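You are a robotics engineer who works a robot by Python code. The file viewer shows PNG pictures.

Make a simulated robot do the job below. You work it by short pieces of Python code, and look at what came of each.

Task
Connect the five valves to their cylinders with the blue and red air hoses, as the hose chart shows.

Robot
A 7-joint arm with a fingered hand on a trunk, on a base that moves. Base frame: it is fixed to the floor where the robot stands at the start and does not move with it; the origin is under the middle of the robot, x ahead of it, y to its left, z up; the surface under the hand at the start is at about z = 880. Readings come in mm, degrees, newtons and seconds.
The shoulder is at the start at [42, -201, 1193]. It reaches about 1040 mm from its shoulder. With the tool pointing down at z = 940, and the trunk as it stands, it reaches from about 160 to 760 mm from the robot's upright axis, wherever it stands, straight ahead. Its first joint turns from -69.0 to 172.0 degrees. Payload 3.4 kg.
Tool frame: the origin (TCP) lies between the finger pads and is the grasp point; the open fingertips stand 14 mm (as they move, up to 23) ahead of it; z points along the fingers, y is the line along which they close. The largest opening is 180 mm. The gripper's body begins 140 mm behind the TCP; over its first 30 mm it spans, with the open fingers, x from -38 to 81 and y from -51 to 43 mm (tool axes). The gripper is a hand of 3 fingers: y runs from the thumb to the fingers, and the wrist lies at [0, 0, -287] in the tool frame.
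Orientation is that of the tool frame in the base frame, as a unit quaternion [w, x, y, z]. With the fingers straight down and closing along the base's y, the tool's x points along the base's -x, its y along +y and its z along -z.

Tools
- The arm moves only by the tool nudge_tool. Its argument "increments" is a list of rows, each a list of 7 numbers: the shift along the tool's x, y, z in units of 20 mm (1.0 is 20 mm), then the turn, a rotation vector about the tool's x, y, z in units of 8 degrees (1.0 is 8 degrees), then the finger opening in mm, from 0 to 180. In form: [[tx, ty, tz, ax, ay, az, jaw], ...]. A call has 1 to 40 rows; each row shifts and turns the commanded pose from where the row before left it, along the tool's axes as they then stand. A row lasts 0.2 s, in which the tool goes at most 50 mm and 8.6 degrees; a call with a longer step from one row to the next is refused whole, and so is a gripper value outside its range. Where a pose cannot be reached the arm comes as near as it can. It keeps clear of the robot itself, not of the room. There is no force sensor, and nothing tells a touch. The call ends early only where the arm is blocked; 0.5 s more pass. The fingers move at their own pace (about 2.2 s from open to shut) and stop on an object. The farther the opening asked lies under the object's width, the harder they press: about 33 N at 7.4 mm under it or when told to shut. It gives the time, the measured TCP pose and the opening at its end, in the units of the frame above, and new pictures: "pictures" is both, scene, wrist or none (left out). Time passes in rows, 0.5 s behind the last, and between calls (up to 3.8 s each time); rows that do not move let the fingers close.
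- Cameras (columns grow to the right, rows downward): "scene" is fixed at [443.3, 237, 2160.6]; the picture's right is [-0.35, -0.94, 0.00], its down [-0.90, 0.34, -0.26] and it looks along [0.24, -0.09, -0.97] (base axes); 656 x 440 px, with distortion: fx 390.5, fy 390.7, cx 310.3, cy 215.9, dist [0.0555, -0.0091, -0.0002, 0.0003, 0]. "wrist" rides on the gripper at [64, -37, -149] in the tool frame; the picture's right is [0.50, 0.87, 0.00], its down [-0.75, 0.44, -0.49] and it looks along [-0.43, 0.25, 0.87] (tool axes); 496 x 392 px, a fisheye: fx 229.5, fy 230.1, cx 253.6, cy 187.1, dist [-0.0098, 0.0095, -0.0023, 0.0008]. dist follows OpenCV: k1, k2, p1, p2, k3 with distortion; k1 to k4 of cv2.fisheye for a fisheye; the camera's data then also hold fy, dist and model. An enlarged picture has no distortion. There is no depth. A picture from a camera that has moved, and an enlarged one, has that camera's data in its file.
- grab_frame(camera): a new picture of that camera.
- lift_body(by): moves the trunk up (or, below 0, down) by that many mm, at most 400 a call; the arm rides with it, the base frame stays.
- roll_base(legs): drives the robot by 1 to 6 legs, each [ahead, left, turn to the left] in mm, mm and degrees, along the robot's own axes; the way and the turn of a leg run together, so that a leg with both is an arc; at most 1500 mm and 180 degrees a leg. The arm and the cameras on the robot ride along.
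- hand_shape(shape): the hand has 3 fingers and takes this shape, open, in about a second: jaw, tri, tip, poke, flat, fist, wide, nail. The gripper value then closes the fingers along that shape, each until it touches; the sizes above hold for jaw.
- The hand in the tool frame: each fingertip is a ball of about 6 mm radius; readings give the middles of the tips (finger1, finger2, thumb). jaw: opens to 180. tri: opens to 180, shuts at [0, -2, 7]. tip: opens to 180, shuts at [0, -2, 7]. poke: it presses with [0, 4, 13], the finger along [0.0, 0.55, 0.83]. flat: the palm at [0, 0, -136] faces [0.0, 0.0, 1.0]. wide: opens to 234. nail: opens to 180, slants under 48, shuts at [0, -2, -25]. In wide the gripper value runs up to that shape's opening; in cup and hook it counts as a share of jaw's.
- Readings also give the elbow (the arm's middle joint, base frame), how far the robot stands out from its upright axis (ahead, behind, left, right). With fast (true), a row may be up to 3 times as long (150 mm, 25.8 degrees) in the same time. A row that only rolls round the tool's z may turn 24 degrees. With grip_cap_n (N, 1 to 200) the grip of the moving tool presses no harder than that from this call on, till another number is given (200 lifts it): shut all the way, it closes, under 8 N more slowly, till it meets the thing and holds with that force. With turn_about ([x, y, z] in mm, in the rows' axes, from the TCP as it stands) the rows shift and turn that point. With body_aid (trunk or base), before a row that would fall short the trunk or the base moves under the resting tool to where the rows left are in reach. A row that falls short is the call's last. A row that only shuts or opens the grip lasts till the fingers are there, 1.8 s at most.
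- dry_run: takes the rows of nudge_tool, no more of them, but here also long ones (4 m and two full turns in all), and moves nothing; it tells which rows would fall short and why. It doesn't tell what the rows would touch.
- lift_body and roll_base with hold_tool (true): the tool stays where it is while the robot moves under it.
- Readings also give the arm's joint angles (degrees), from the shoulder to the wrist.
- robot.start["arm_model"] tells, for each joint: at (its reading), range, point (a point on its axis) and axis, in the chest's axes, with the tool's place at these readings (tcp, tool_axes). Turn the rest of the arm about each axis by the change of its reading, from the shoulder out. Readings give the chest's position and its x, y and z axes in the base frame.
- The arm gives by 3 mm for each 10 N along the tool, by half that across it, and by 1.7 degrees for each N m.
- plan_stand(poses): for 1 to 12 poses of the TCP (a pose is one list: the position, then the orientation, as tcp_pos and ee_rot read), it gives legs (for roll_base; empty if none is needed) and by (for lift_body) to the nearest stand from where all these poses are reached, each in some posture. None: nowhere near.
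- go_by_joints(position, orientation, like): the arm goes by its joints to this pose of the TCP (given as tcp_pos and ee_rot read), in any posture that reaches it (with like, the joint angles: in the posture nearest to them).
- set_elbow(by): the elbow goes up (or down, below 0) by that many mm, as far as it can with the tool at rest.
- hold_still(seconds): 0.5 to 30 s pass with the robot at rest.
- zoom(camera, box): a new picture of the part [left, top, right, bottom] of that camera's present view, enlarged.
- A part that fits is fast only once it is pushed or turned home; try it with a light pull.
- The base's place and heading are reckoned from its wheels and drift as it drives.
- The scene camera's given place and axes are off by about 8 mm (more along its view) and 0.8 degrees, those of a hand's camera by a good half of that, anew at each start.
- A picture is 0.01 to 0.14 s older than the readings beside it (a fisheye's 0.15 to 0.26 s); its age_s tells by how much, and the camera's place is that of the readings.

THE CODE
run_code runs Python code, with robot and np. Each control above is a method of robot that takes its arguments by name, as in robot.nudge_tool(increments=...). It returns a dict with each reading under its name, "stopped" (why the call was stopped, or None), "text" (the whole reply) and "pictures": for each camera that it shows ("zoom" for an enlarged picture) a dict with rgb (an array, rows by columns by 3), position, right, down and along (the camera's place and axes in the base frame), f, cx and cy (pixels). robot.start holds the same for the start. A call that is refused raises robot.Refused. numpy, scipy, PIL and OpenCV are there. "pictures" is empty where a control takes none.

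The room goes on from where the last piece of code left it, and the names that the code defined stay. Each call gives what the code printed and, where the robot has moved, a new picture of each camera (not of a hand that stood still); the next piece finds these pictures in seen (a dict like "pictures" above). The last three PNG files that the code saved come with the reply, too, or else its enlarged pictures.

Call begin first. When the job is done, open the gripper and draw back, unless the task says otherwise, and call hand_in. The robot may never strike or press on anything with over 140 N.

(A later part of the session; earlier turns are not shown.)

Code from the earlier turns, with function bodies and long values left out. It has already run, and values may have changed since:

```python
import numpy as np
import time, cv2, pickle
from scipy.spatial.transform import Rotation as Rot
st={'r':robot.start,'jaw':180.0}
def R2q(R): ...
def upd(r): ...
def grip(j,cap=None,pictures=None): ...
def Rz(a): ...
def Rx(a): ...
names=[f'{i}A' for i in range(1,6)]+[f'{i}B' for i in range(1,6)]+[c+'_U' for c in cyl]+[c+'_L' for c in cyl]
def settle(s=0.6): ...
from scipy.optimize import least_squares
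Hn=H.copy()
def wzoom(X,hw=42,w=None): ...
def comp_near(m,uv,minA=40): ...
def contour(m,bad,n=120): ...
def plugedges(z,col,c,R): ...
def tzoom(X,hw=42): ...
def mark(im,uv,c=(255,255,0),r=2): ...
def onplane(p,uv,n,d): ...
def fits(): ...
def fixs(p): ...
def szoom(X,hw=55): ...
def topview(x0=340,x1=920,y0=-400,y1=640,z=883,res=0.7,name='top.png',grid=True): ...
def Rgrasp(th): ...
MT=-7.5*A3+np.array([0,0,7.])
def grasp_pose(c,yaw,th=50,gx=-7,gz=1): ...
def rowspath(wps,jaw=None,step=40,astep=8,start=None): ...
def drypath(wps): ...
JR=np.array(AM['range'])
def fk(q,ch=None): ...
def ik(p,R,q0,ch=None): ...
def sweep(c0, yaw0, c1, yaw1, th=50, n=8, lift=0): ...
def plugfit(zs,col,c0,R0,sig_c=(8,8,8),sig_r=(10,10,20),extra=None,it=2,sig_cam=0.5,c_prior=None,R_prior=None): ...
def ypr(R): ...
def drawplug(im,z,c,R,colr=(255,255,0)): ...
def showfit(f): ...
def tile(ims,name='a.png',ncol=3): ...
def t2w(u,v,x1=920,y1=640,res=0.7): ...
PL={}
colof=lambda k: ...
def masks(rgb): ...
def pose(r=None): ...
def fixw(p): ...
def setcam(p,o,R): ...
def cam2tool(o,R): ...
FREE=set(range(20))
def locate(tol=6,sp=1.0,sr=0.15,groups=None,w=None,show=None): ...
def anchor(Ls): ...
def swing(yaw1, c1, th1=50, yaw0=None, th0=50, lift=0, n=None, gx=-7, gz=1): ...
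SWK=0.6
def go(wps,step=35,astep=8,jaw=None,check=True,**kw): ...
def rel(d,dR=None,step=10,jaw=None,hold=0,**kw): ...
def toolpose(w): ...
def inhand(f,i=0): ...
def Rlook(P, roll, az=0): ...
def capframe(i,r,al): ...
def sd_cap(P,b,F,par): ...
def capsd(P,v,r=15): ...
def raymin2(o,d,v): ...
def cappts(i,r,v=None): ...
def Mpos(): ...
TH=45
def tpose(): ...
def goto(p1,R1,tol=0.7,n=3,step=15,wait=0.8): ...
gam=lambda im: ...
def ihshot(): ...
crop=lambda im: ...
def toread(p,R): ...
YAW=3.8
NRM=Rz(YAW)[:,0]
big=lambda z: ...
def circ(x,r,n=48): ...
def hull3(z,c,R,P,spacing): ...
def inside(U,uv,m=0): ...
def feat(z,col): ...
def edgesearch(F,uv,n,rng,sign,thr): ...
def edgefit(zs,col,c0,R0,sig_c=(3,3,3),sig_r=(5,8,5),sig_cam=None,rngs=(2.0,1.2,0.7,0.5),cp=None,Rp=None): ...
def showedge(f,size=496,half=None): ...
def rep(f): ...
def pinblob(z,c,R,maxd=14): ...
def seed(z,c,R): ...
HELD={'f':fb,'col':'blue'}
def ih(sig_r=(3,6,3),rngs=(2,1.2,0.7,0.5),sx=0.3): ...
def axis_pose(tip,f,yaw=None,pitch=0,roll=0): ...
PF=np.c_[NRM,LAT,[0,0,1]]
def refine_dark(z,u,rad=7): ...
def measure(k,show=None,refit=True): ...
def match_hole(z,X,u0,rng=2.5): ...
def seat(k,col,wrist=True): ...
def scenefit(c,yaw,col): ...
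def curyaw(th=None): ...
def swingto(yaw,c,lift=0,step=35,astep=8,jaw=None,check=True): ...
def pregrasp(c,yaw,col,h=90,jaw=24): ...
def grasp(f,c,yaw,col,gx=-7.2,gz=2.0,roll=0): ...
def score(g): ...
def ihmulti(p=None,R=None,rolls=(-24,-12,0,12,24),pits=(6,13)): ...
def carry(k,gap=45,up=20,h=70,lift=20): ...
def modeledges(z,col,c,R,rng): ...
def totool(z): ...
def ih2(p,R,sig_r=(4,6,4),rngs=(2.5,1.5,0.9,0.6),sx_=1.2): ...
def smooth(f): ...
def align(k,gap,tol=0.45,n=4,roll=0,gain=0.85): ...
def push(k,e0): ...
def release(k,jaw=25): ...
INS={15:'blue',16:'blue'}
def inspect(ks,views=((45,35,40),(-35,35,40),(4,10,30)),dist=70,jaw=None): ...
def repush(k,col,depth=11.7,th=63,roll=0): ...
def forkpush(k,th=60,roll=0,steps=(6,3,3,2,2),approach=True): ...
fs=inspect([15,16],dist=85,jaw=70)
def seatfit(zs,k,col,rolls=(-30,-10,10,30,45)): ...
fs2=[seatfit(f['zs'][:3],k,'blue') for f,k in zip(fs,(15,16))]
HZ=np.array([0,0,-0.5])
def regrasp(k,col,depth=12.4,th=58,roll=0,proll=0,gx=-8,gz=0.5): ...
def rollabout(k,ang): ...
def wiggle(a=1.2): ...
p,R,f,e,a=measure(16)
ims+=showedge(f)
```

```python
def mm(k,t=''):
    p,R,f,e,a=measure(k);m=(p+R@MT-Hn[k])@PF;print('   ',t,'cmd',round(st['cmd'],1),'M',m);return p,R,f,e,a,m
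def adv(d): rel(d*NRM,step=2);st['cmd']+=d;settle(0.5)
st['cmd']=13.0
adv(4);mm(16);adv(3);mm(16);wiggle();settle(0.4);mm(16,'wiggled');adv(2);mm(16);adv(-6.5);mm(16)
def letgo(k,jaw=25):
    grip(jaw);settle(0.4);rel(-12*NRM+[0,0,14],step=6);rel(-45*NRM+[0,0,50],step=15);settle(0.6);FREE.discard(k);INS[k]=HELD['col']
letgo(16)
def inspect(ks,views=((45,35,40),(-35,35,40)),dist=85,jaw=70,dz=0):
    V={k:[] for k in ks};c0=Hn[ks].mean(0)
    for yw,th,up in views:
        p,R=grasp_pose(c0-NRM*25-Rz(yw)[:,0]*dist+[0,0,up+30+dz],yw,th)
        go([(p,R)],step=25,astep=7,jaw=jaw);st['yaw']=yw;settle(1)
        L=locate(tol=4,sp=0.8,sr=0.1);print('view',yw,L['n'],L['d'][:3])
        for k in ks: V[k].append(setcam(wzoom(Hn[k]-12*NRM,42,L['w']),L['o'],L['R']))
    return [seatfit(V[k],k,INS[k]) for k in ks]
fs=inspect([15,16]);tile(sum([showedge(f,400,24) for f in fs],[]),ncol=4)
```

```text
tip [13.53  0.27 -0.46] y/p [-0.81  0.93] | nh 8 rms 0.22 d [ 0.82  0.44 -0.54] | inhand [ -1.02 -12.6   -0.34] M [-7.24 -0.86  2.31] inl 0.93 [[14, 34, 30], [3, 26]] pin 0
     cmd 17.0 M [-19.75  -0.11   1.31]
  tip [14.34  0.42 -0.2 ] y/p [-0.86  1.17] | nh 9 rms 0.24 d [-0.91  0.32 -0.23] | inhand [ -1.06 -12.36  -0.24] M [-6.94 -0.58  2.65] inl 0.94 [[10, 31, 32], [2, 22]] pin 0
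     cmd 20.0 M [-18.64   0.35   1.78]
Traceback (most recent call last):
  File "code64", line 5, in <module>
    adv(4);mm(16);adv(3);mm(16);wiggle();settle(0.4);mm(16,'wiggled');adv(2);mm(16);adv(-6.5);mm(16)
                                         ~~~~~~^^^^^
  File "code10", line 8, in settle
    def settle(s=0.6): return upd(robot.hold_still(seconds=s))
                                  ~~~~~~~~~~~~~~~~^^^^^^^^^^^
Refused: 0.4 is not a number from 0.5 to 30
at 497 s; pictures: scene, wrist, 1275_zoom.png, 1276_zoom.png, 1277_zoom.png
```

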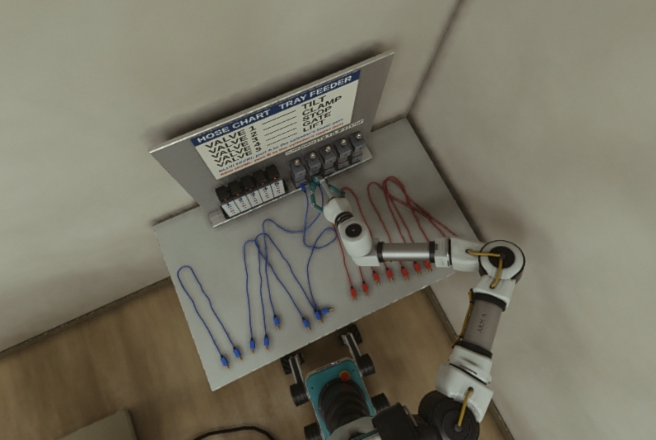

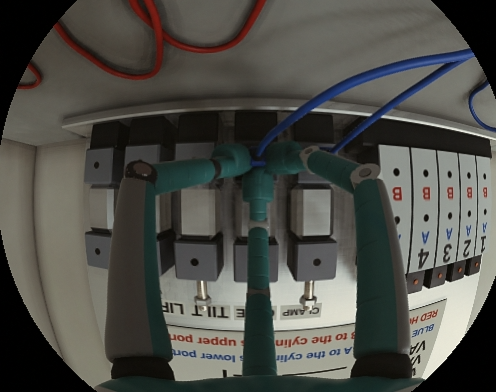

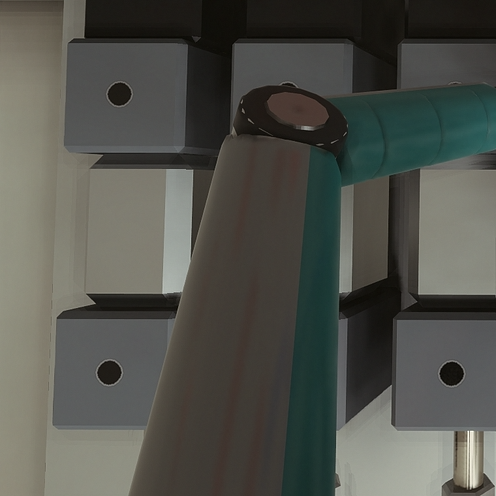

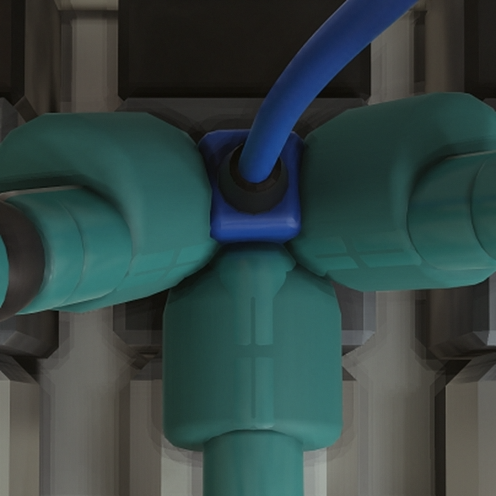

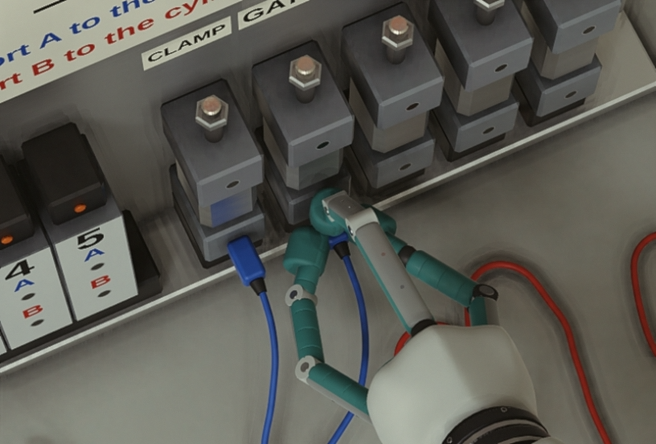

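```python
def settle(s=0.6): return upd(robot.hold_still(seconds=max(0.5,s)))
mm(16,'wiggled');adv(2);mm(16);adv(-6.5);mm(16)
def letgo(k,jaw=25):
    grip(jaw);settle(0.5);rel(-12*NRM+[0,0,14],step=6);rel(-45*NRM+[0,0,50],step=15);settle(0.6);FREE.discard(k);INS[k]=HELD['col']
letgo(16)
def inspect(ks,views=((45,35,40),(-35,35,40)),dist=85,jaw=70,dz=0):
    V={k:[] for k in ks};c0=Hn[ks].mean(0)
    for yw,th,up in views:
        p,R=grasp_pose(c0-NRM*25-Rz(yw)[:,0]*dist+[0,0,up+30+dz],yw,th)
        go([(p,R)],step=25,astep=7,jaw=jaw);st['yaw']=yw;settle(1)
        L=locate(tol=4,sp=0.8,sr=0.1);print('view',yw,L['n'],L['d'][:3])
        for k in ks: V[k].append(setcam(wzoom(Hn[k]-12*NRM,42,L['w']),L['o'],L['R']))
    return [seatfit(V[k],k,INS[k]) for k in ks]
fs=inspect([15,16]);tile(sum([showedge(f,400,24) for f in fs],[]),ncol=4)
```

```text
tip [14.67 -0.08 -0.61] y/p [-1.66 -0.67] | nh 9 rms 0.22 d [-0.87  0.31 -0.16] | inhand [ -1.94 -14.14  -2.  ] M [-7.04 -0.68  2.41] inl 0.91 [[10, 30, 30], [1, 23]] pin 0
    wiggled cmd 20.0 M [-18.35   0.27   2.21]
  tip [14.73  0.07 -0.51] y/p [-1.48 -0.54] | nh 8 rms 0.23 d [0.77 0.08 0.51] | inhand [ -1.74 -14.03  -0.99] M [-6.34 -0.6   2.51] inl 0.93 [[14, 33, 32], [3, 25]] pin 0
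     cmd 22.0 M [-17.58   0.34   2.31]
  tip [14.67  0.19 -0.41] y/p [-1.24 -0.22] | nh 9 rms 0.21 d [0.53 1.1  0.07] | inhand [ -1.51 -13.88  -0.72] M [-7.35 -0.83  2.26] inl 0.94 [[14, 34, 31], [3, 24]] pin 0
     cmd 15.5 M [-18.68   0.11   1.98]
view 45 14 [ 0.48 -0.37 -0.44]
view -35 12 [-0.14  0.12 -0.55]
CLAMP_L tip [12.94  0.4  -0.4 ] centre [-13.06   0.28  -0.5 ] [ 0.27  0.24 -3.89] 0.9 136 [[-0.0, -0.0, -0.0], [0.0, 0.0, 0.0]]
GATE_L tip [13.03  0.51 -0.53] centre [-12.97   0.3   -0.43] [ 0.45 -0.21 -0.61] 0.93 126 [[0.0, -0.0, 0.0], [-0.0, 0.0, -0.0]]
at 514 s; pictures: scene, wrist, a.png
```

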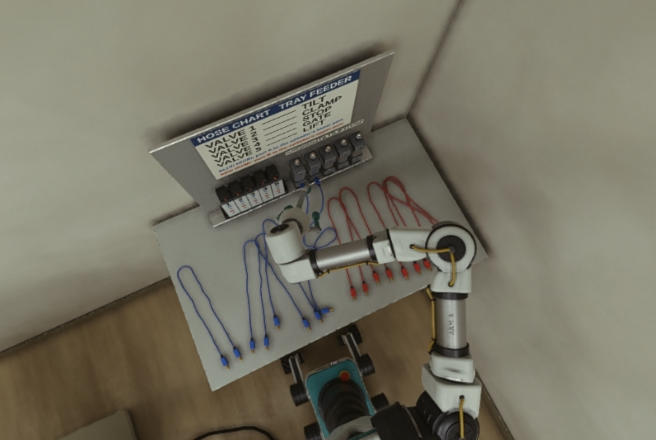

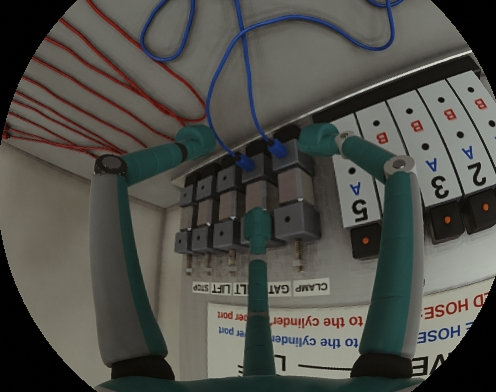

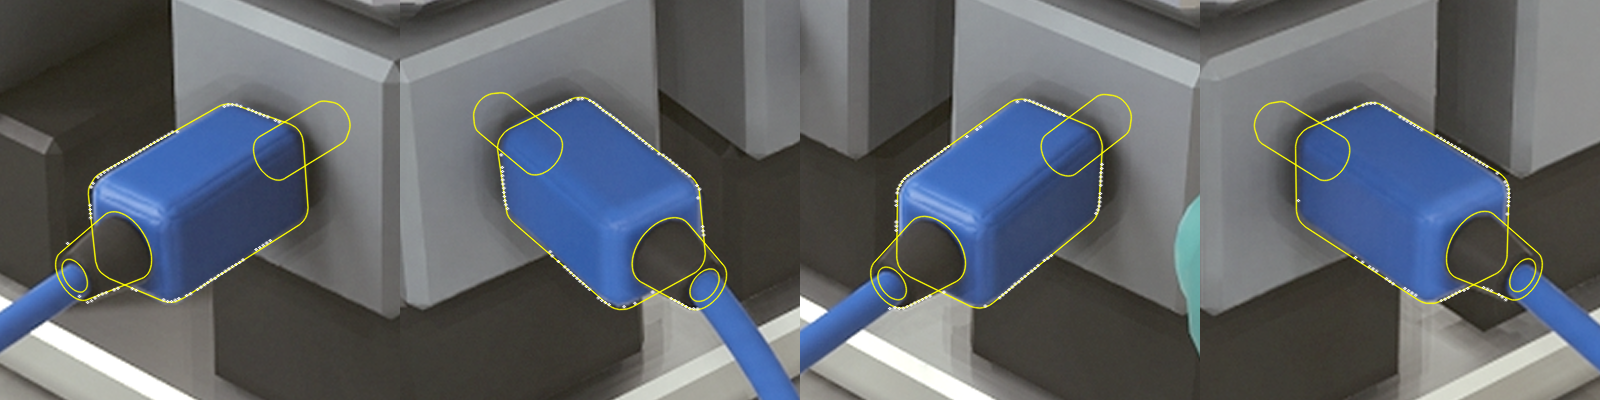

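```python
def park():
    go([grasp_pose([700,250,1100],40,30)],jaw=24);st['yaw']=40
    go([grasp_pose([480,480,1090],80,15),grasp_pose([300,520,1080],100,10)]);st['yaw']=100;r=settle(1);print(r['joint angles'],r['elbow'])
print(drypath([grasp_pose([700,250,1100],40,30),grasp_pose([480,480,1090],80,15),grasp_pose([300,520,1080],100,10)]))
park();topview();
```

```text
every row is in reach
[127.2, -9.6, -76.9, 117.4, 117.4, -72.3, -30.7] [453.2, 136.2, 1405.2]
at 522 s; pictures: scene, wrist, top.png
```

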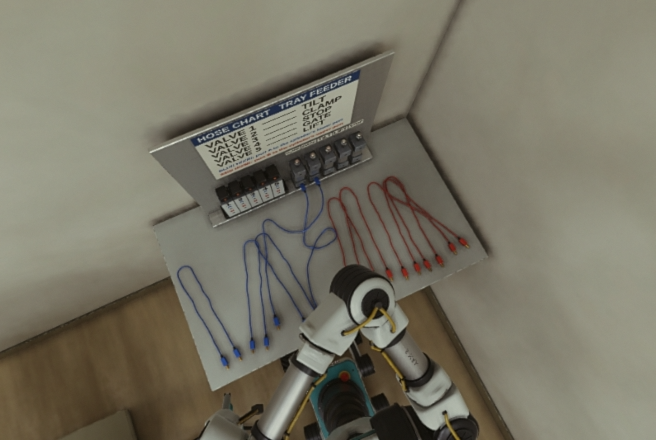

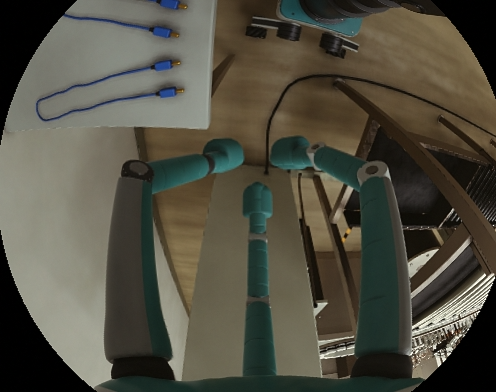

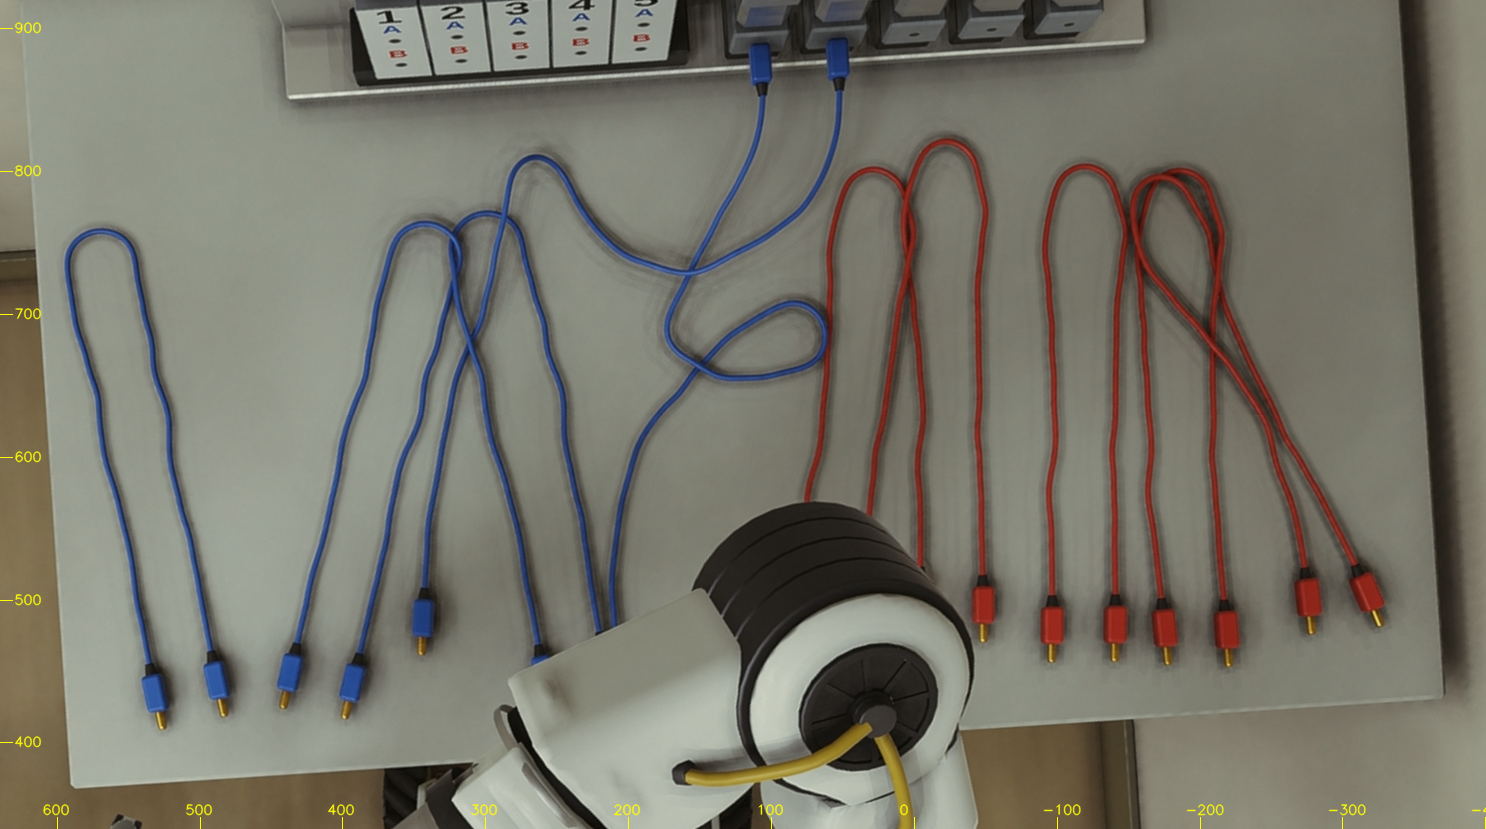

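```python
HOFF=np.array([0,0.1,-0.3])
def align(k,gap,tol=0.45,n=4,roll=0,gain=0.85,pitch=0.7):
    for i in range(n+1):
        p,R,f,e,a=measure(k);g=smooth(f)
        e=(p+R@(g['c']+26*g['R'][:,0])-Hn[k])@PF-HOFF;a=ypr(PF.T@R@g['R'])-[0,pitch,0]
        if (np.hypot(e[1],e[2])<tol and abs(e[0]+gap)<1.0 and np.abs(a[:2]).max()<1.5) or i==n: break
        p1,R1=axis_pose(Hn[k]+PF@HOFF-gap*NRM,g,roll=roll,pitch=pitch)
        if np.abs(a[:2]).max()<1.2 and i>0: R1=R;p1=p-PF@(e+[gap,0,0])*gain
        rel(p1-p,R1@R.T,step=7);settle(0.8)
    print('aligned',e,a[:2]);return e
def push(k,e0):
    st['cmd']=e0[0];adv(6.5-e0[0]);p,R,f,e,a,m=mm(k,'entered')
    if e[0]<4.2 or abs(e[1])>2.5 or abs(e[2])>2.8: print('NOT ENTERED');return False
    b=(p+R@(f['c']-13*f['R'][:,0])-Hn[k])@PF-HOFF;cor=np.clip(-0.8*b,-1.5,1.5);cor[0]=0;print('   rear offset',b[1:])
    rel(PF@cor+12.5*NRM,step=2);st['cmd']+=12.5;settle(0.5);mm(k,'pushed')
    for i in range(3):
        wiggle();settle();p,R,f,e,a,m=mm(k,'wiggled')
        if e[0]>14.3 or i==2: break
        adv(1.8)
    slip=max(0,HELD['gx']-HELD['gx0']-1.0)
    adv(12.7+slip-st['cmd']);p,R,f,e,a,m=mm(k,'pulled');adv(3.3)
    return e[0]>13.4
def insert(k,roll=0):
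    align(k,12,n=2,tol=0.8,roll=roll);e=align(k,3,n=3,roll=roll);ims=showedge(HELD['f'],400);HELD['gx0']=HELD['gx']
    if np.hypot(e[1],e[2])>1.0: print('poor alignment');return False,ims
    ok=push(k,e);ims+=showedge(HELD['f'],400)
    if ok: letgo(k)
    return ok,ims
def pick(c,yaw,col,**kw):
    c,yaw,g=scenefit(c,yaw,col)
    if g['inl']<0.7: raise RuntimeError('bad scene fit')
    f=pregrasp(c,yaw,col)
    if f['inl']<0.6: tile(showedge(f));raise RuntimeError('bad wrist fit')
    return showedge(f)+grasp(f,c,yaw,col,**kw)
go([grasp_pose([480,480,1090],80,15),grasp_pose([720,300,1050],40,TH)]);st['yaw']=40;settle()
ims=pick(PL['r1'][0],172,'red');tile(ims)
```

```text
scene fit [482.55  84.96 886.3 ] 172.2 0.65 91
Traceback (most recent call last):
  File "code67", line 36, in <module>
    ims=pick(PL['r1'][0],172,'red');tile(ims)
  File "code67", line 31, in pick
    if g['inl']<0.7: raise RuntimeError('bad scene fit')
                     ^^^^^^^^^^^^^^^^^^^^^^^^^^^^^^^^^^^
RuntimeError: bad scene fit
at 527 s; pictures: scene, wrist, 1347_zoom.png
```

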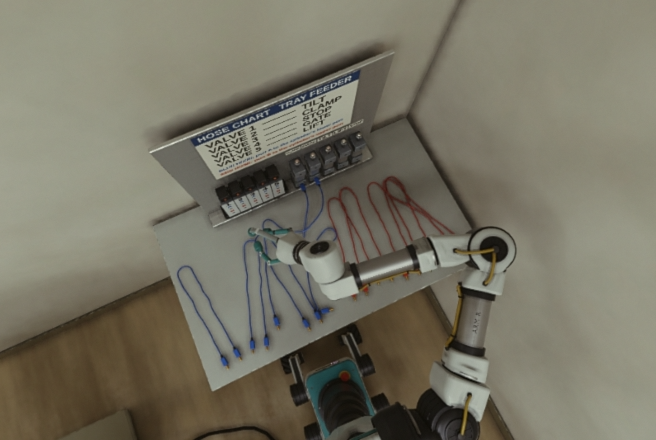

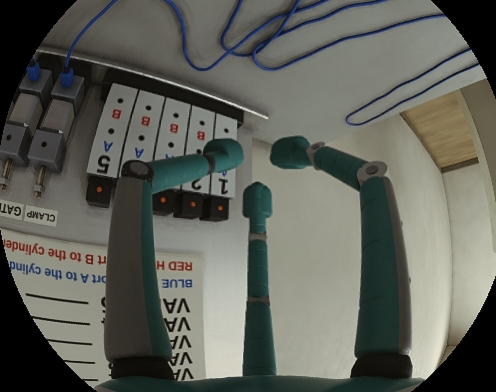

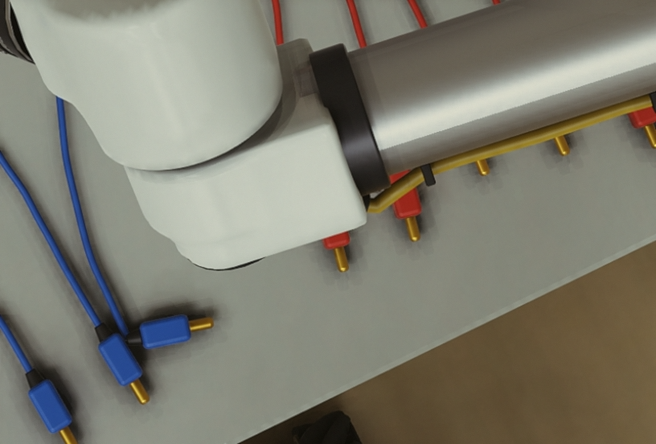

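```python
def look(y=200):
    swingto(YAW,np.array([785,y,1085.]),jaw=24);settle(0.8)
look()
ims=pick([482.5,85,886],172,'red');tile(ims)
```

```text
scene fit [482.72  84.71 886.3 ] 171.7 0.98 161
wrist fit [ 3.47  0.82 -0.95] [0.61 0.13 0.13] 0.75 [{'body': 105, 'pin': 14, 'base': 29, 'hose': 29}] [91.3, 45.4, -87.8, 105.1, 130.7, -105.4, -165.4]
above: M [-9.72 -0.96 16.62] z 15.4 0.81
down 3.11273706832867 2.5451849051497675 [[16.4, 9.1, 7.3], [-15.1, 9.3, 6.0], [-0.3, -18.2, 7.1]]
held 15.2 [[12.8, 5.2, 6.4], [0.1, 2.7, 3.2], [0.2, -10.9, 6.2]]
{'M_in_plug': array([-8.25, -0.45,  2.35]), 'ypr': array([  2.96, -15.89,  -5.46]), 'tip': array([ 32.23,   1.9 , -11.67]), 'inl': 0.79, 'sd': array([0.17, 0.19, 0.32, 1.66, 0.48, 0.61]), 'n': [{'body': 17, 'base': 26, 'hose': 32}]}
at 546 s; pictures: scene, wrist, a.png
```

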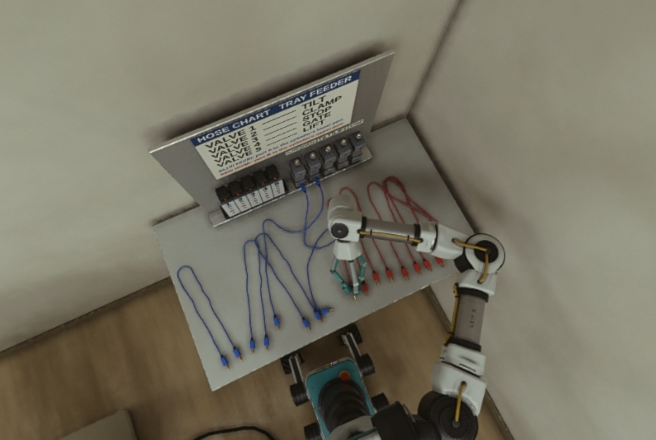

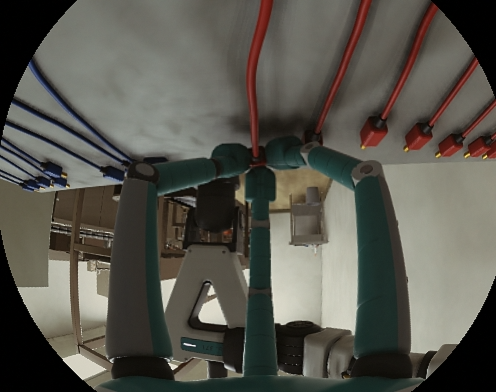

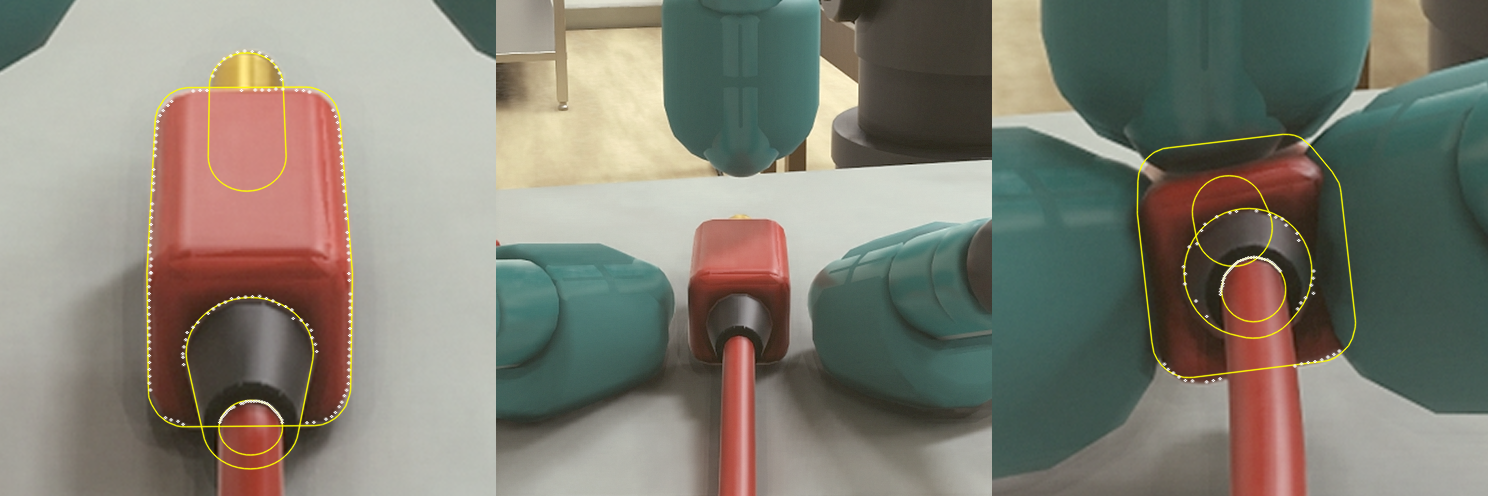

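```python
f=carry(9);ok,ims=insert(9);print(ok);tile(showedge(f,400)+ims,ncol=5)
```

```text
[[10.5, 5.8, 5.8], [-2.0, 0.7, 4.4], [0.2, -11.3, 5.6]] [96.7, 38.6, -109.3, 125.4, 24.0, -76.8, 39.5] [466.7, -172.2, 1191.2]
multi 46 {'M_in_plug': array([-7.79, -0.78,  1.81]), 'ypr': array([ -0.82, -16.21,  -3.13]), 'tip': array([ 31.93,   0.22, -11.21]), 'inl': 0.86, 'sd': array([0.16, 0.18, 0.29, 1.45, 0.45, 0.58]), 'n': [{'body': 16, 'base': 33, 'hose': 29}]}
  tip [-44.56  -0.43  17.65] y/p [-0.9  -6.13] | nh 11 rms 0.20 d [ 0.89  0.93 -0.27] | inhand [ -0.75 -16.05  -2.43] M [-7.66 -0.75  1.77] inl 0.84 [[17, 37, 29], [1, 3, 2]] pin 3
  tip [-12.27   1.33  -0.27] y/p [1.23 2.05] | nh 11 rms 0.29 d [ 0.19  0.93 -0.38] | inhand [  0.23 -14.88  -1.41] M [-7.15 -0.79  1.65] inl 0.89 [[18, 38, 31], [1, 15, 12]] pin 15
  tip [-12.66  -0.74  -0.3 ] y/p [-0.85 -0.05] | nh 11 rms 0.20 d [ 0.51  0.53 -0.84] | inhand [ -0.68 -16.06  -2.24] M [-6.6  -0.88  1.56] inl 0.82 [[16, 35, 26], [2, 18, 11]] pin 18
aligned [-12.66  -0.84   0.29] [-0.84 -0.36]
  tip [-12.54  -0.81  -0.29] y/p [-0.93 -0.02] | nh 11 rms 0.20 d [ 0.5   0.54 -0.84] | inhand [ -0.77 -16.03  -2.66] M [-6.73 -0.88  1.57] inl 0.87 [[17, 36, 27], [2, 15, 11]] pin 15
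  tip [-3.06 -0.51 -2.92] y/p [ 0.14 -2.6 ] | nh 9 rms 0.28 d [-0.46 -0.35 -0.78] | inhand [ -0.54 -19.06  -5.03] M [-6.75 -1.04  1.88] inl 0.85 [[17, 39, 27], [1, 20, 10]] pin 20
  tip [-2.93  1.19  0.27] y/p [0.13 1.12] | nh 9 rms 0.38 d [-0.67  0.68  0.62] | inhand [ -0.52 -16.42  -2.88] M [-6.64 -0.91  1.65] inl 0.87 [[18, 40, 29], [1, 9, 11]] pin 9
  tip [-2.53  0.28 -0.1 ] y/p [0.36 1.25] | nh 9 rms 0.29 d [ 1.12 -0.25  0.78] | inhand [ -0.28 -16.27  -2.32] M [-6.95 -0.99  1.67] inl 0.86 [[17, 39, 30], [2, 10, 12]] pin 10
aligned [-2.52  0.18 -0.5 ] [ 0.37 -0.44]
  tip [ 5.82  0.09 -0.34] y/p [-0.4   0.03] | nh 10 rms 0.72 d [ 0.03  0.53 -0.96] | inhand [ -1.05 -17.46  -2.04] M [-7.55 -0.9   1.93] inl 0.83 [[17, 41, 27], [7, 10]] pin 7
    entered cmd 6.5 M [-27.74  -0.53   1.6 ]
   rear offset [ 0.26 -0.06]
  tip [15.61  0.65 -0.08] y/p [-0.33  0.14] | nh 10 rms 0.24 d [ 0.24 -0.44  0.32] | inhand [ -0.96 -17.29  -2.48] M [-8.28 -0.8   2.22] inl 0.90 [[15, 34, 31], [1, 3, 7]] pin 3
    pushed cmd 19.0 M [-18.67   0.12   2.09]
  tip [16.43  0.37  0.01] y/p [ 0.02 -0.25] | nh 10 rms 0.26 d [ 0.49 -0.71 -0.13] | inhand [ -0.74 -17.69  -2.32] M [-8.42 -0.82  2.17] inl 0.88 [[16, 36, 29], [1, 3, 10]] pin 3
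    wiggled cmd 19.0 M [-17.98  -0.39   2.36]
  tip [15.36  0.2  -0.16] y/p [-0.25  0.66] | nh 10 rms 0.29 d [-1.08 -1.17  0.55] | inhand [ -0.9  -17.01  -2.57] M [-8.43 -0.93  1.93] inl 0.89 [[16, 36, 29], [1, 12]] pin 1
    pulled cmd 12.7 M [-19.09  -0.5    1.42]
True
at 584 s; pictures: scene, wrist, a.png
```

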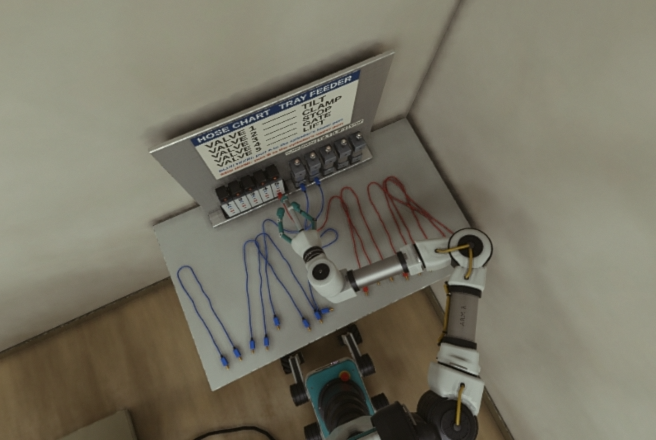

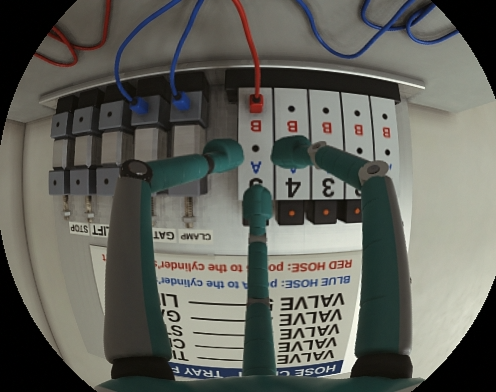

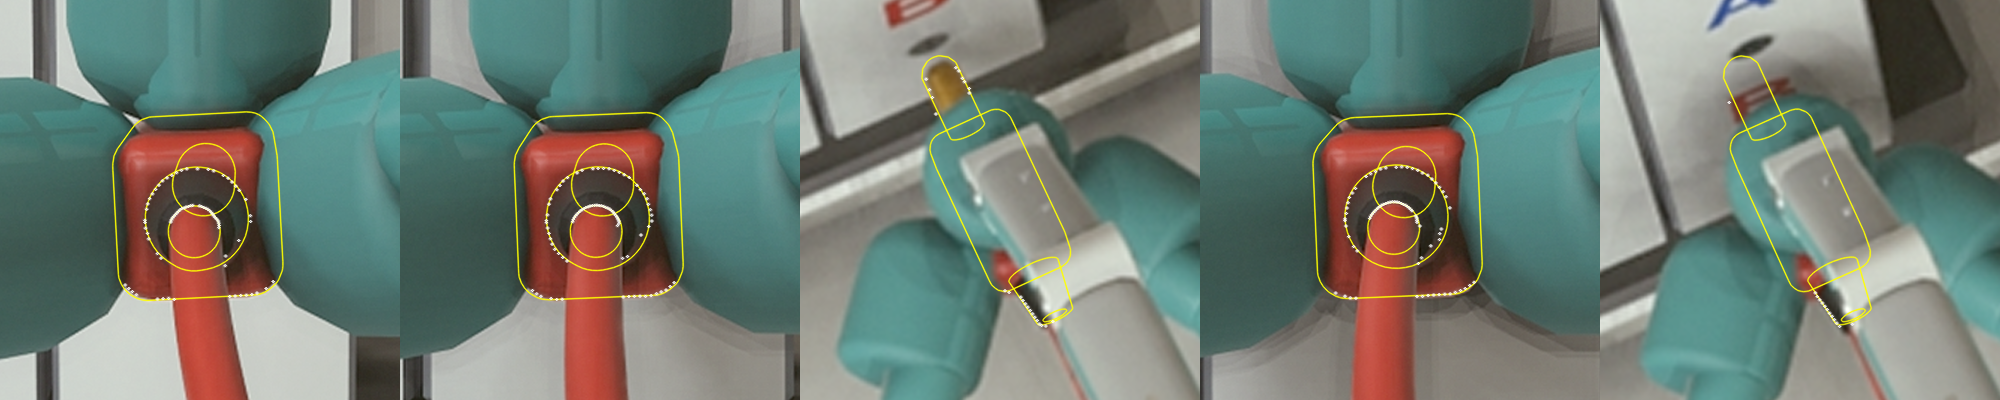

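```python
look()
topview(x0=380,x1=900,y0=-380,y1=300,res=0.6)
for k in ['r4','r5','r8','r10']:
    c=PL[k][0];yaw=PL[k][1]
    print(k,drypath(swing(yaw,c+[0,0,90],th1=TH,th0=TH,yaw0=curyaw())+[grasp_pose(c,yaw,TH)]))
```

```text
r4 would fall short: row 9, 10 (row 9: joint 6, 7 at its end (1 is at the shoulder); short by 38.0 mm and 11.0 degrees; another posture of the arm reaches the last pose; with body_aid the robot looks for a place from which the rows are in reach)
r5 would fall short: row 9, 10 (row 9: joint 6, 7 at its end (1 is at the shoulder); short by 57.0 mm and 15.0 degrees; another posture of the arm reaches the last pose; with body_aid the robot looks for a place from which the rows are in reach)
r8 would fall short: row 8, 9, 10 (row 8: joint 6, 7 at its end (1 is at the shoulder); short by 45.0 mm and 11.0 degrees; another posture of the arm reaches the last pose; with body_aid the robot looks for a place from which the rows are in reach)
r10 would fall short: row 8, 9, 10, 11 (row 8: joint 6, 7 at its end (1 is at the shoulder); short by 48.0 mm and 11.0 degrees; another posture of the arm reaches the last pose; with body_aid the robot looks for a place from which the rows are in reach)
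at 586 s; pictures: scene, wrist, top.png
```

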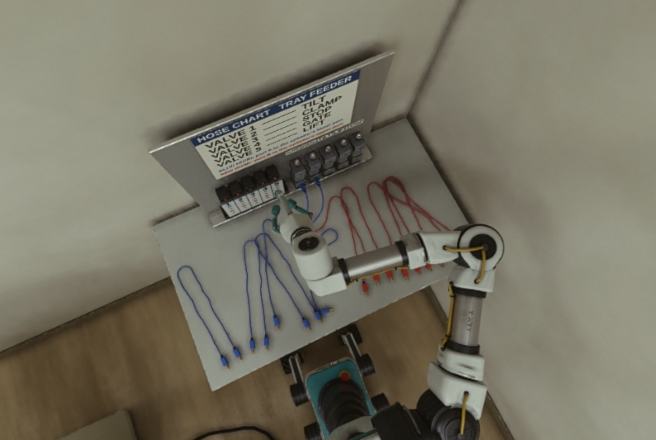

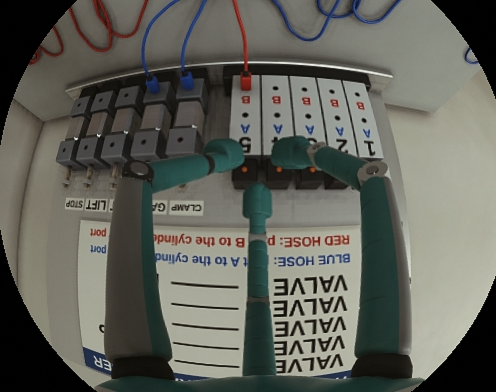

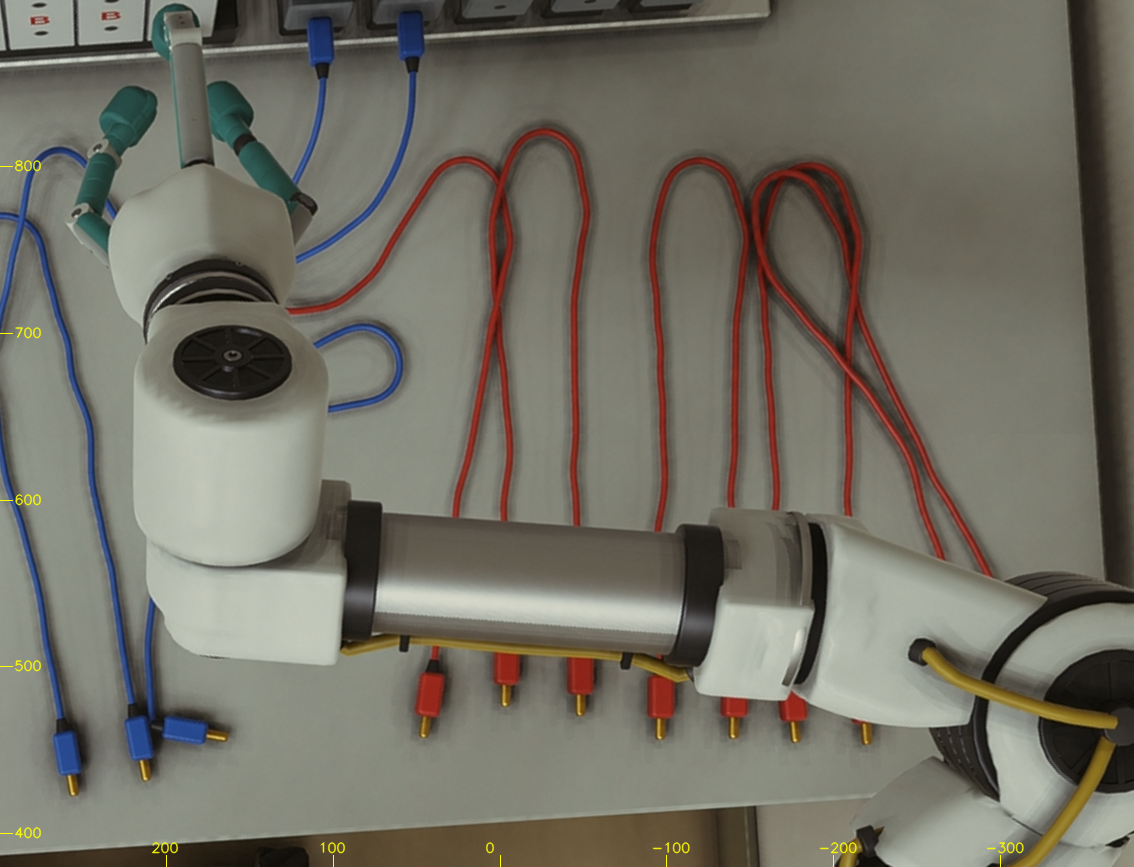

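```python
cpn=np.array(st['r']['chest position']);cRn=np.array(st['r']['chest axes']).T;print(cpn,st['r']['robot x, y, heading'])
def margin(p,R,q0,ch):
    # best joint margin (degrees) over the redundancy, elbow kept off the wall
    def res(q):
        a,B,pts,_=fk(q,ch);m=np.minimum(q-JR[:,0],JR[:,1]-q)
        return np.r_[(a-p),Rot.from_matrix(R.T@B).as_rotvec(degrees=True)*4,0.5*np.exp(-m/8),0.2*max(0,-320-pts[3][1]),0.2*max(0,1030-pts[3][2])]
    s=least_squares(res,np.clip(q0,JR[:,0]+1e-3,JR[:,1]-1e-3),bounds=(JR[:,0],JR[:,1]),max_nfev=60)
    q=s.x;return q,np.linalg.norm(s.fun[:6]),np.minimum(q-JR[:,0],JR[:,1]-q).min()
qn=np.array([91,45,-88,105,130,-105,-160.]);qf=np.array([91,45,-88,105,-50,100,20.])
for th in (45,37):
  for d in [(0,0,0),(0,0,-100),(0,0,100),(90,0,0),(90,0,100),(90,-100,0),(90,-100,-100),(90,-200,0)]:
    ch=(cpn+d,cRn);out=[]
    for k in ['r4','r5','r8','r10']:
        p,R=grasp_pose(PL[k][0]+[0,0,30],PL[k][1],th)
        a=margin(p,R,qn,ch);b=margin(p,R,qf,ch);out.append(f"{k} n:{a[2]:.0f}/{a[1]:.0f} f:{b[2]:.0f}/{b[1]:.0f}")
    print(th,d,out)
```

```text
[ 128.9  237.7 1196. ] [105.1, 243.8, 0.2]
45 (0, 0, 0) ['r4 n:0/40 f:10/0', 'r5 n:0/57 f:9/0', 'r8 n:0/125 f:4/0', 'r10 n:0/204 f:4/0']
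45 (0, 0, -100) ['r4 n:0/44 f:4/0', 'r5 n:0/62 f:2/0', 'r8 n:0/133 f:0/21', 'r10 n:0/216 f:0/19']
45 (0, 0, 100) ['r4 n:0/49 f:15/0', 'r5 n:0/64 f:15/0', 'r8 n:0/127 f:11/0', 'r10 n:0/197 f:11/0']
45 (90, 0, 0) ['r4 n:0/10 f:13/0', 'r5 n:0/32 f:9/0', 'r8 n:0/105 f:2/0', 'r10 n:0/182 f:1/0']
45 (90, 0, 100) ['r4 n:0/21 f:18/0', 'r5 n:0/40 f:17/0', 'r8 n:0/107 f:11/0', 'r10 n:0/176 f:10/0']
45 (90, -100, 0) ['r4 n:0/1 f:17/0', 'r5 n:0/2 f:0/1', 'r8 n:0/51 f:0/3', 'r10 n:0/132 f:0/3']
45 (90, -100, -100) ['r4 n:0/1 f:14/0', 'r5 n:0/2 f:0/1', 'r8 n:0/56 f:0/3', 'r10 n:0/144 f:0/30']
45 (90, -200, 0) ['r4 n:0/2 f:0/2', 'r5 n:0/5 f:0/3', 'r8 n:0/6 f:0/6', 'r10 n:0/82 f:0/6']
37 (0, 0, 0) ['r4 n:0/29 f:14/0', 'r5 n:0/47 f:12/0', 'r8 n:0/116 f:7/0', 'r10 n:0/200 f:7/0']
37 (0, 0, -100) ['r4 n:0/30 f:8/0', 'r5 n:0/49 f:5/0', 'r8 n:0/123 f:0/0', 'r10 n:0/210 f:0/0']
37 (0, 0, 100) ['r4 n:0/39 f:19/0', 'r5 n:0/55 f:18/0', 'r8 n:0/120 f:15/0', 'r10 n:0/189 f:14/0']
37 (90, 0, 0) ['r4 n:0/2 f:15/0', 'r5 n:0/24 f:12/0', 'r8 n:0/100 f:0/0', 'r10 n:0/181 f:0/0']
37 (90, 0, 100) ['r4 n:0/14 f:21/0', 'r5 n:0/34 f:19/0', 'r8 n:0/103 f:0/0', 'r10 n:0/172 f:0/0']
37 (90, -100, 0) ['r4 n:0/1 f:8/0', 'r5 n:0/3 f:0/1', 'r8 n:0/44 f:0/3', 'r10 n:0/129 f:0/3']
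37 (90, -100, -100) ['r4 n:0/1 f:7/0', 'r5 n:0/3 f:0/1', 'r8 n:0/48 f:0/3', 'r10 n:0/139 f:0/18']
37 (90, -200, 0) ['r4 n:0/1 f:0/2', 'r5 n:0/5 f:0/3', 'r8 n:0/5 f:0/7', 'r10 n:0/78 f:0/7']
at 586 s; pictures: none, as the robot has not moved
```

```python
def simpath(wps,q0,ch,show=True):
    q=q0;worst=99;err=0
    for p,R in wps:
        q,e,m=margin(p,R,q,ch);worst=min(worst,m);err=max(err,e)
        if show: print('   ',q.round(0),round(e,1),round(m),fk(q,ch)[2][3].round(0))
    return worst,err,q
def swing2(c0,y0,c1,y1,th0=45,th1=45,n=6):
    p0,R0=grasp_pose(c0,y0,th0);p1,R1=grasp_pose(c1,y1,th1);k=np.array([0,0,-287*SWK]);w0=p0+R0@k;w1=p1+R1@k;out=[]
    for s in np.linspace(0,1,n+1):
        R=Rz(y0+(y1-y0)*s)@Rgrasp(th0+(th1-th0)*s);out.append((w0*(1-s)+w1*s-R@k,R))
    return out
for dz in (0,100):
  ch=(cpn+[0,0,dz],cRn)
  for nm,q0,y0 in [('flip ccw',qf,-180),('flip cw',qf,180),('normal ccw',np.array([100,60,-100,90,-130,-100,150.]),-180),('normal ccw elbow up',np.array([140,60,-140,90,-130,-100,150.]),-180)]:
    for k,h in [('r4',8),('r8',5)]:
        wps=[grasp_pose(PL[k][0],180,45)]+swing2(PL[k][0]+[0,0,80],y0,Hn[h]-96*NRM+[0,0,45],YAW)+[grasp_pose(Hn[h]-13*NRM,YAW,62)]
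        print(dz,nm,k,np.round(simpath(wps,q0,ch,show=(nm=='flip ccw'))[:2],1))
```

```text
[ 108.   47. -131.   80.  -55.  103.  -36.] 0.0 12 [ 428. -223. 1242.]
    [ 119.   46. -136.   83.  -50.  108.  -36.] 0.0 7 [ 414. -223. 1292.]
    [ 122.   36. -138.   85.  -61.  109.  -58.] 0.0 6 [ 444. -171. 1325.]
    [ 124.   29. -137.   89.  -74.  106.  -77.] 0.0 9 [ 459. -128. 1349.]
    [ 125.   25. -132.   95.  -88.  100.  -95.] 0.0 15 [ 466. -102. 1362.]
    [ 124.   24. -124.  101. -102.   93. -112.] 0.0 22 [ 469.  -94. 1361.]
    [ 123.   25. -118.  106. -113.   81. -131.] 0.0 29 [ 472.  -98. 1353.]
    [ 126.   23. -121.  107. -115.   58. -149.] 0.0 23 [ 465.  -86. 1375.]
    [ 117.   17. -126.  103. -146.   60. -128.] 0.0 18 [ 502.  -46. 1321.]
0 flip ccw r4 [6.1 0. ]
    [ 112.   58. -137.   70.  -66.  109.  -56.] 0.0 6 [ 367. -276. 1241.]
    [ 125.   58. -144.   73.  -63.  115.  -57.] 0.0 0 [ 353. -275. 1286.]
    [ 126.   49. -142.   85.  -73.  112.  -69.] 0.0 3 [ 388. -239. 1314.]
    [ 126.   39. -138.   93.  -81.  107.  -82.] 0.0 8 [ 424. -187. 1341.]
    [ 126.   29. -132.   99.  -90.  101.  -95.] 0.0 14 [ 454. -127. 1361.]
    [ 125.   21. -125.  101. -100.   93. -109.] 0.0 22 [ 474.  -73. 1368.]
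    [ 121.   15. -115.  101. -110.   84. -127.] 0.0 31 [ 491.  -33. 1354.]
    [ 120.    8. -113.   96. -113.   66. -146.] 0.0 26 [ 497.   14. 1355.]
    [ 112.    3. -120.   92. -140.   66. -130.] 0.0 24 [ 518.   51. 1301.]
0 flip ccw r8 [0. 0.]
0 flip cw r4 [ 0.  12.9]
0 flip cw r8 [ 0.  33.6]
0 normal ccw r4 [  0.  419.4]
0 normal ccw r8 [  0.  422.7]
0 normal ccw elbow up r4 [  0.  419.4]
0 normal ccw elbow up r8 [  0.  422.7]
    [  92.   45. -122.   73.  -62.   99.  -38.] 0.0 16 [ 438. -214. 1269.]
    [ 105.   46. -130.   79.  -56.  102.  -37.] 0.0 13 [ 431. -221. 1329.]
    [ 109.   37. -133.   82.  -68.  104.  -56.] 0.0 11 [ 465. -173. 1356.]
    [ 111.   30. -133.   87.  -81.  102.  -73.] 0.0 13 [ 485. -130. 1376.]
    [ 112.   25. -129.   93.  -96.   98.  -89.] 0.0 17 [ 495. -100. 1388.]
    [ 112.   24. -123.   99. -112.   92. -106.] 0.0 23 [ 499.  -90. 1387.]
    [ 110.   24. -118.  105. -124.   81. -125.] 0.0 29 [ 500.  -90. 1382.]
    [ 111.   24. -118.  107. -130.   62. -143.] 0.0 29 [ 500.  -87. 1389.]
    [ 108.   10. -134.   98. -155.   61. -116.] 0.0 9 [ 524.   -4. 1369.]
100 flip ccw r4 [8.7 0. ]
    [  96.   56. -130.   64.  -68.  102.  -58.] 0.0 13 [ 386. -264. 1283.]
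    [ 109.   58. -136.   69.  -67.  108.  -57.] 0.0 7 [ 370. -275. 1330.]
    [ 111.   50. -135.   82.  -78.  106.  -67.] 0.0 9 [ 409. -240. 1352.]
    [ 113.   40. -133.   91.  -88.  103.  -77.] 0.0 12 [ 450. -188. 1373.]
    [ 113.   29. -129.   97.  -98.   98.  -89.] 0.0 17 [ 484. -126. 1388.]
    [ 112.   20. -124.  100. -110.   93. -103.] 0.0 22 [ 505.  -67. 1392.]
    [ 109.   14. -116.  100. -121.   85. -121.] 0.0 30 [ 519.  -25. 1378.]
    [ 107.    8. -112.   96. -127.   68. -142.] 0.0 30 [ 525.   18. 1372.]
    [ 104.   -3. -127.   86. -148.   65. -122.] 0.0 16 [ 528.   83. 1342.]
100 flip ccw r8 [7.2 0. ]
100 flip cw r4 [ 0.  32.1]
100 flip cw r8 [ 0.  50.9]
100 normal ccw r4 [  0.  411.2]
100 normal ccw r8 [  0.  411.8]
100 normal ccw elbow up r4 [  0.  411.2]
100 normal ccw elbow up r8 [  0.  411.8]
at 586 s; pictures: none, as the robot has not moved
```

```python
def wristpath(triples,P,run=True):
    q=np.array(st['r']['joint angles']);plan=[]
    for w3 in triples:
        qq=q.copy();qq[4:]=w3
        def res(x):
            t=qq.copy();t[:4]=x;p,R,pts,_=fk(t);m=np.minimum(x-JR[:4,0],JR[:4,1]-x)
            return np.r_[(p-P)*0.2,(x-q[:4])*0.3,max(0,-270-pts[3][1]),np.maximum(0,8-m)*3]
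        qq[:4]=least_squares(res,q[:4]).x;p,R,pts,_=fk(qq);print(qq.round(0),p.round(0),R[:,2],'elbow',pts[3].round(0),'wrist',pts[5].round(0));plan.append((qq,p,R));q=qq
    if run:
        for qq,p,R in plan:
            r=upd(robot.go_by_joints(position=[float(x) for x in p],orientation=R2q(R),like=[float(x) for x in qq]));print('  ->',r['joint angles'],r['tcp_pos'])
go([grasp_pose([660,250,1080],YAW,40)])
r=upd(robot.lift_body(by=100));r=settle(2);print(r['text'])
TOFLIP=[(55,-45,10),(20,-15,-10),(-30,18,-30),(-70,50,-60),(-95,75,-95)]
wristpath(TOFLIP,np.array([620,280,1200.]),run=False)
```

```text
clock: 591.0
tcp_pos: [655.2, 252.4, 1189.2]
ee_rot: [0.329, 0.21, 0.915, 0.102]
grip_width: 23.5
shape: jaw
fingertips: [[16.1, 8.9, 7.3], [-16.1, 8.4, 7.6], [-0.1, -18.5, 6.9]]
joint angles: [92.1, 28.2, -77.7, 133.1, 58.8, -104.3, 33.4]
elbow: [483.8, -108.1, 1311.8]
trunk travel left (down, up): [-400.0, 142.0]
robot x, y, heading: [105.1, 243.8, 0.2]
stands out: [583.0, 277.0, 268.0, 430.0]
chest position: [111.7, 238.8, 1296.5]
chest axes: [[0.9998, 0.0064, -0.0173], [-0.0063, 1.0, 0.003], [0.0173, -0.0029, 0.9998]]
[ 88.  52. -84. 137.  55. -45.  10.] [ 648.  300. 1196.] [ 0.48  0.7  -0.53] elbow [ 392. -244. 1285.] wrist [ 510.   99. 1347.]
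[ 79.  59. -93. 134.  20. -15. -10.] [ 633.  308. 1200.] [ 0.44  0.87 -0.23] elbow [ 353. -272. 1249.] wrist [ 507.   59. 1265.]
[ 81.  59. -92. 116. -30.  18. -30.] [ 625.  299. 1199.] [ 0.25  0.94 -0.23] elbow [ 355. -271. 1254.] wrist [ 553.   28. 1265.]
[ 91.  53. -80. 109. -70.  50. -60.] [ 617.  277. 1198.] [ 0.22  0.75 -0.62] elbow [ 390. -246. 1300.] wrist [ 554.   62. 1377.]
[ 96.  41. -72. 112. -95.  75. -95.] [ 620.  277. 1199.] [ 0.41  0.43 -0.8 ] elbow [ 441. -186. 1333.] wrist [ 502.  152. 1429.]
at 591 s; pictures: scene, wrist
```

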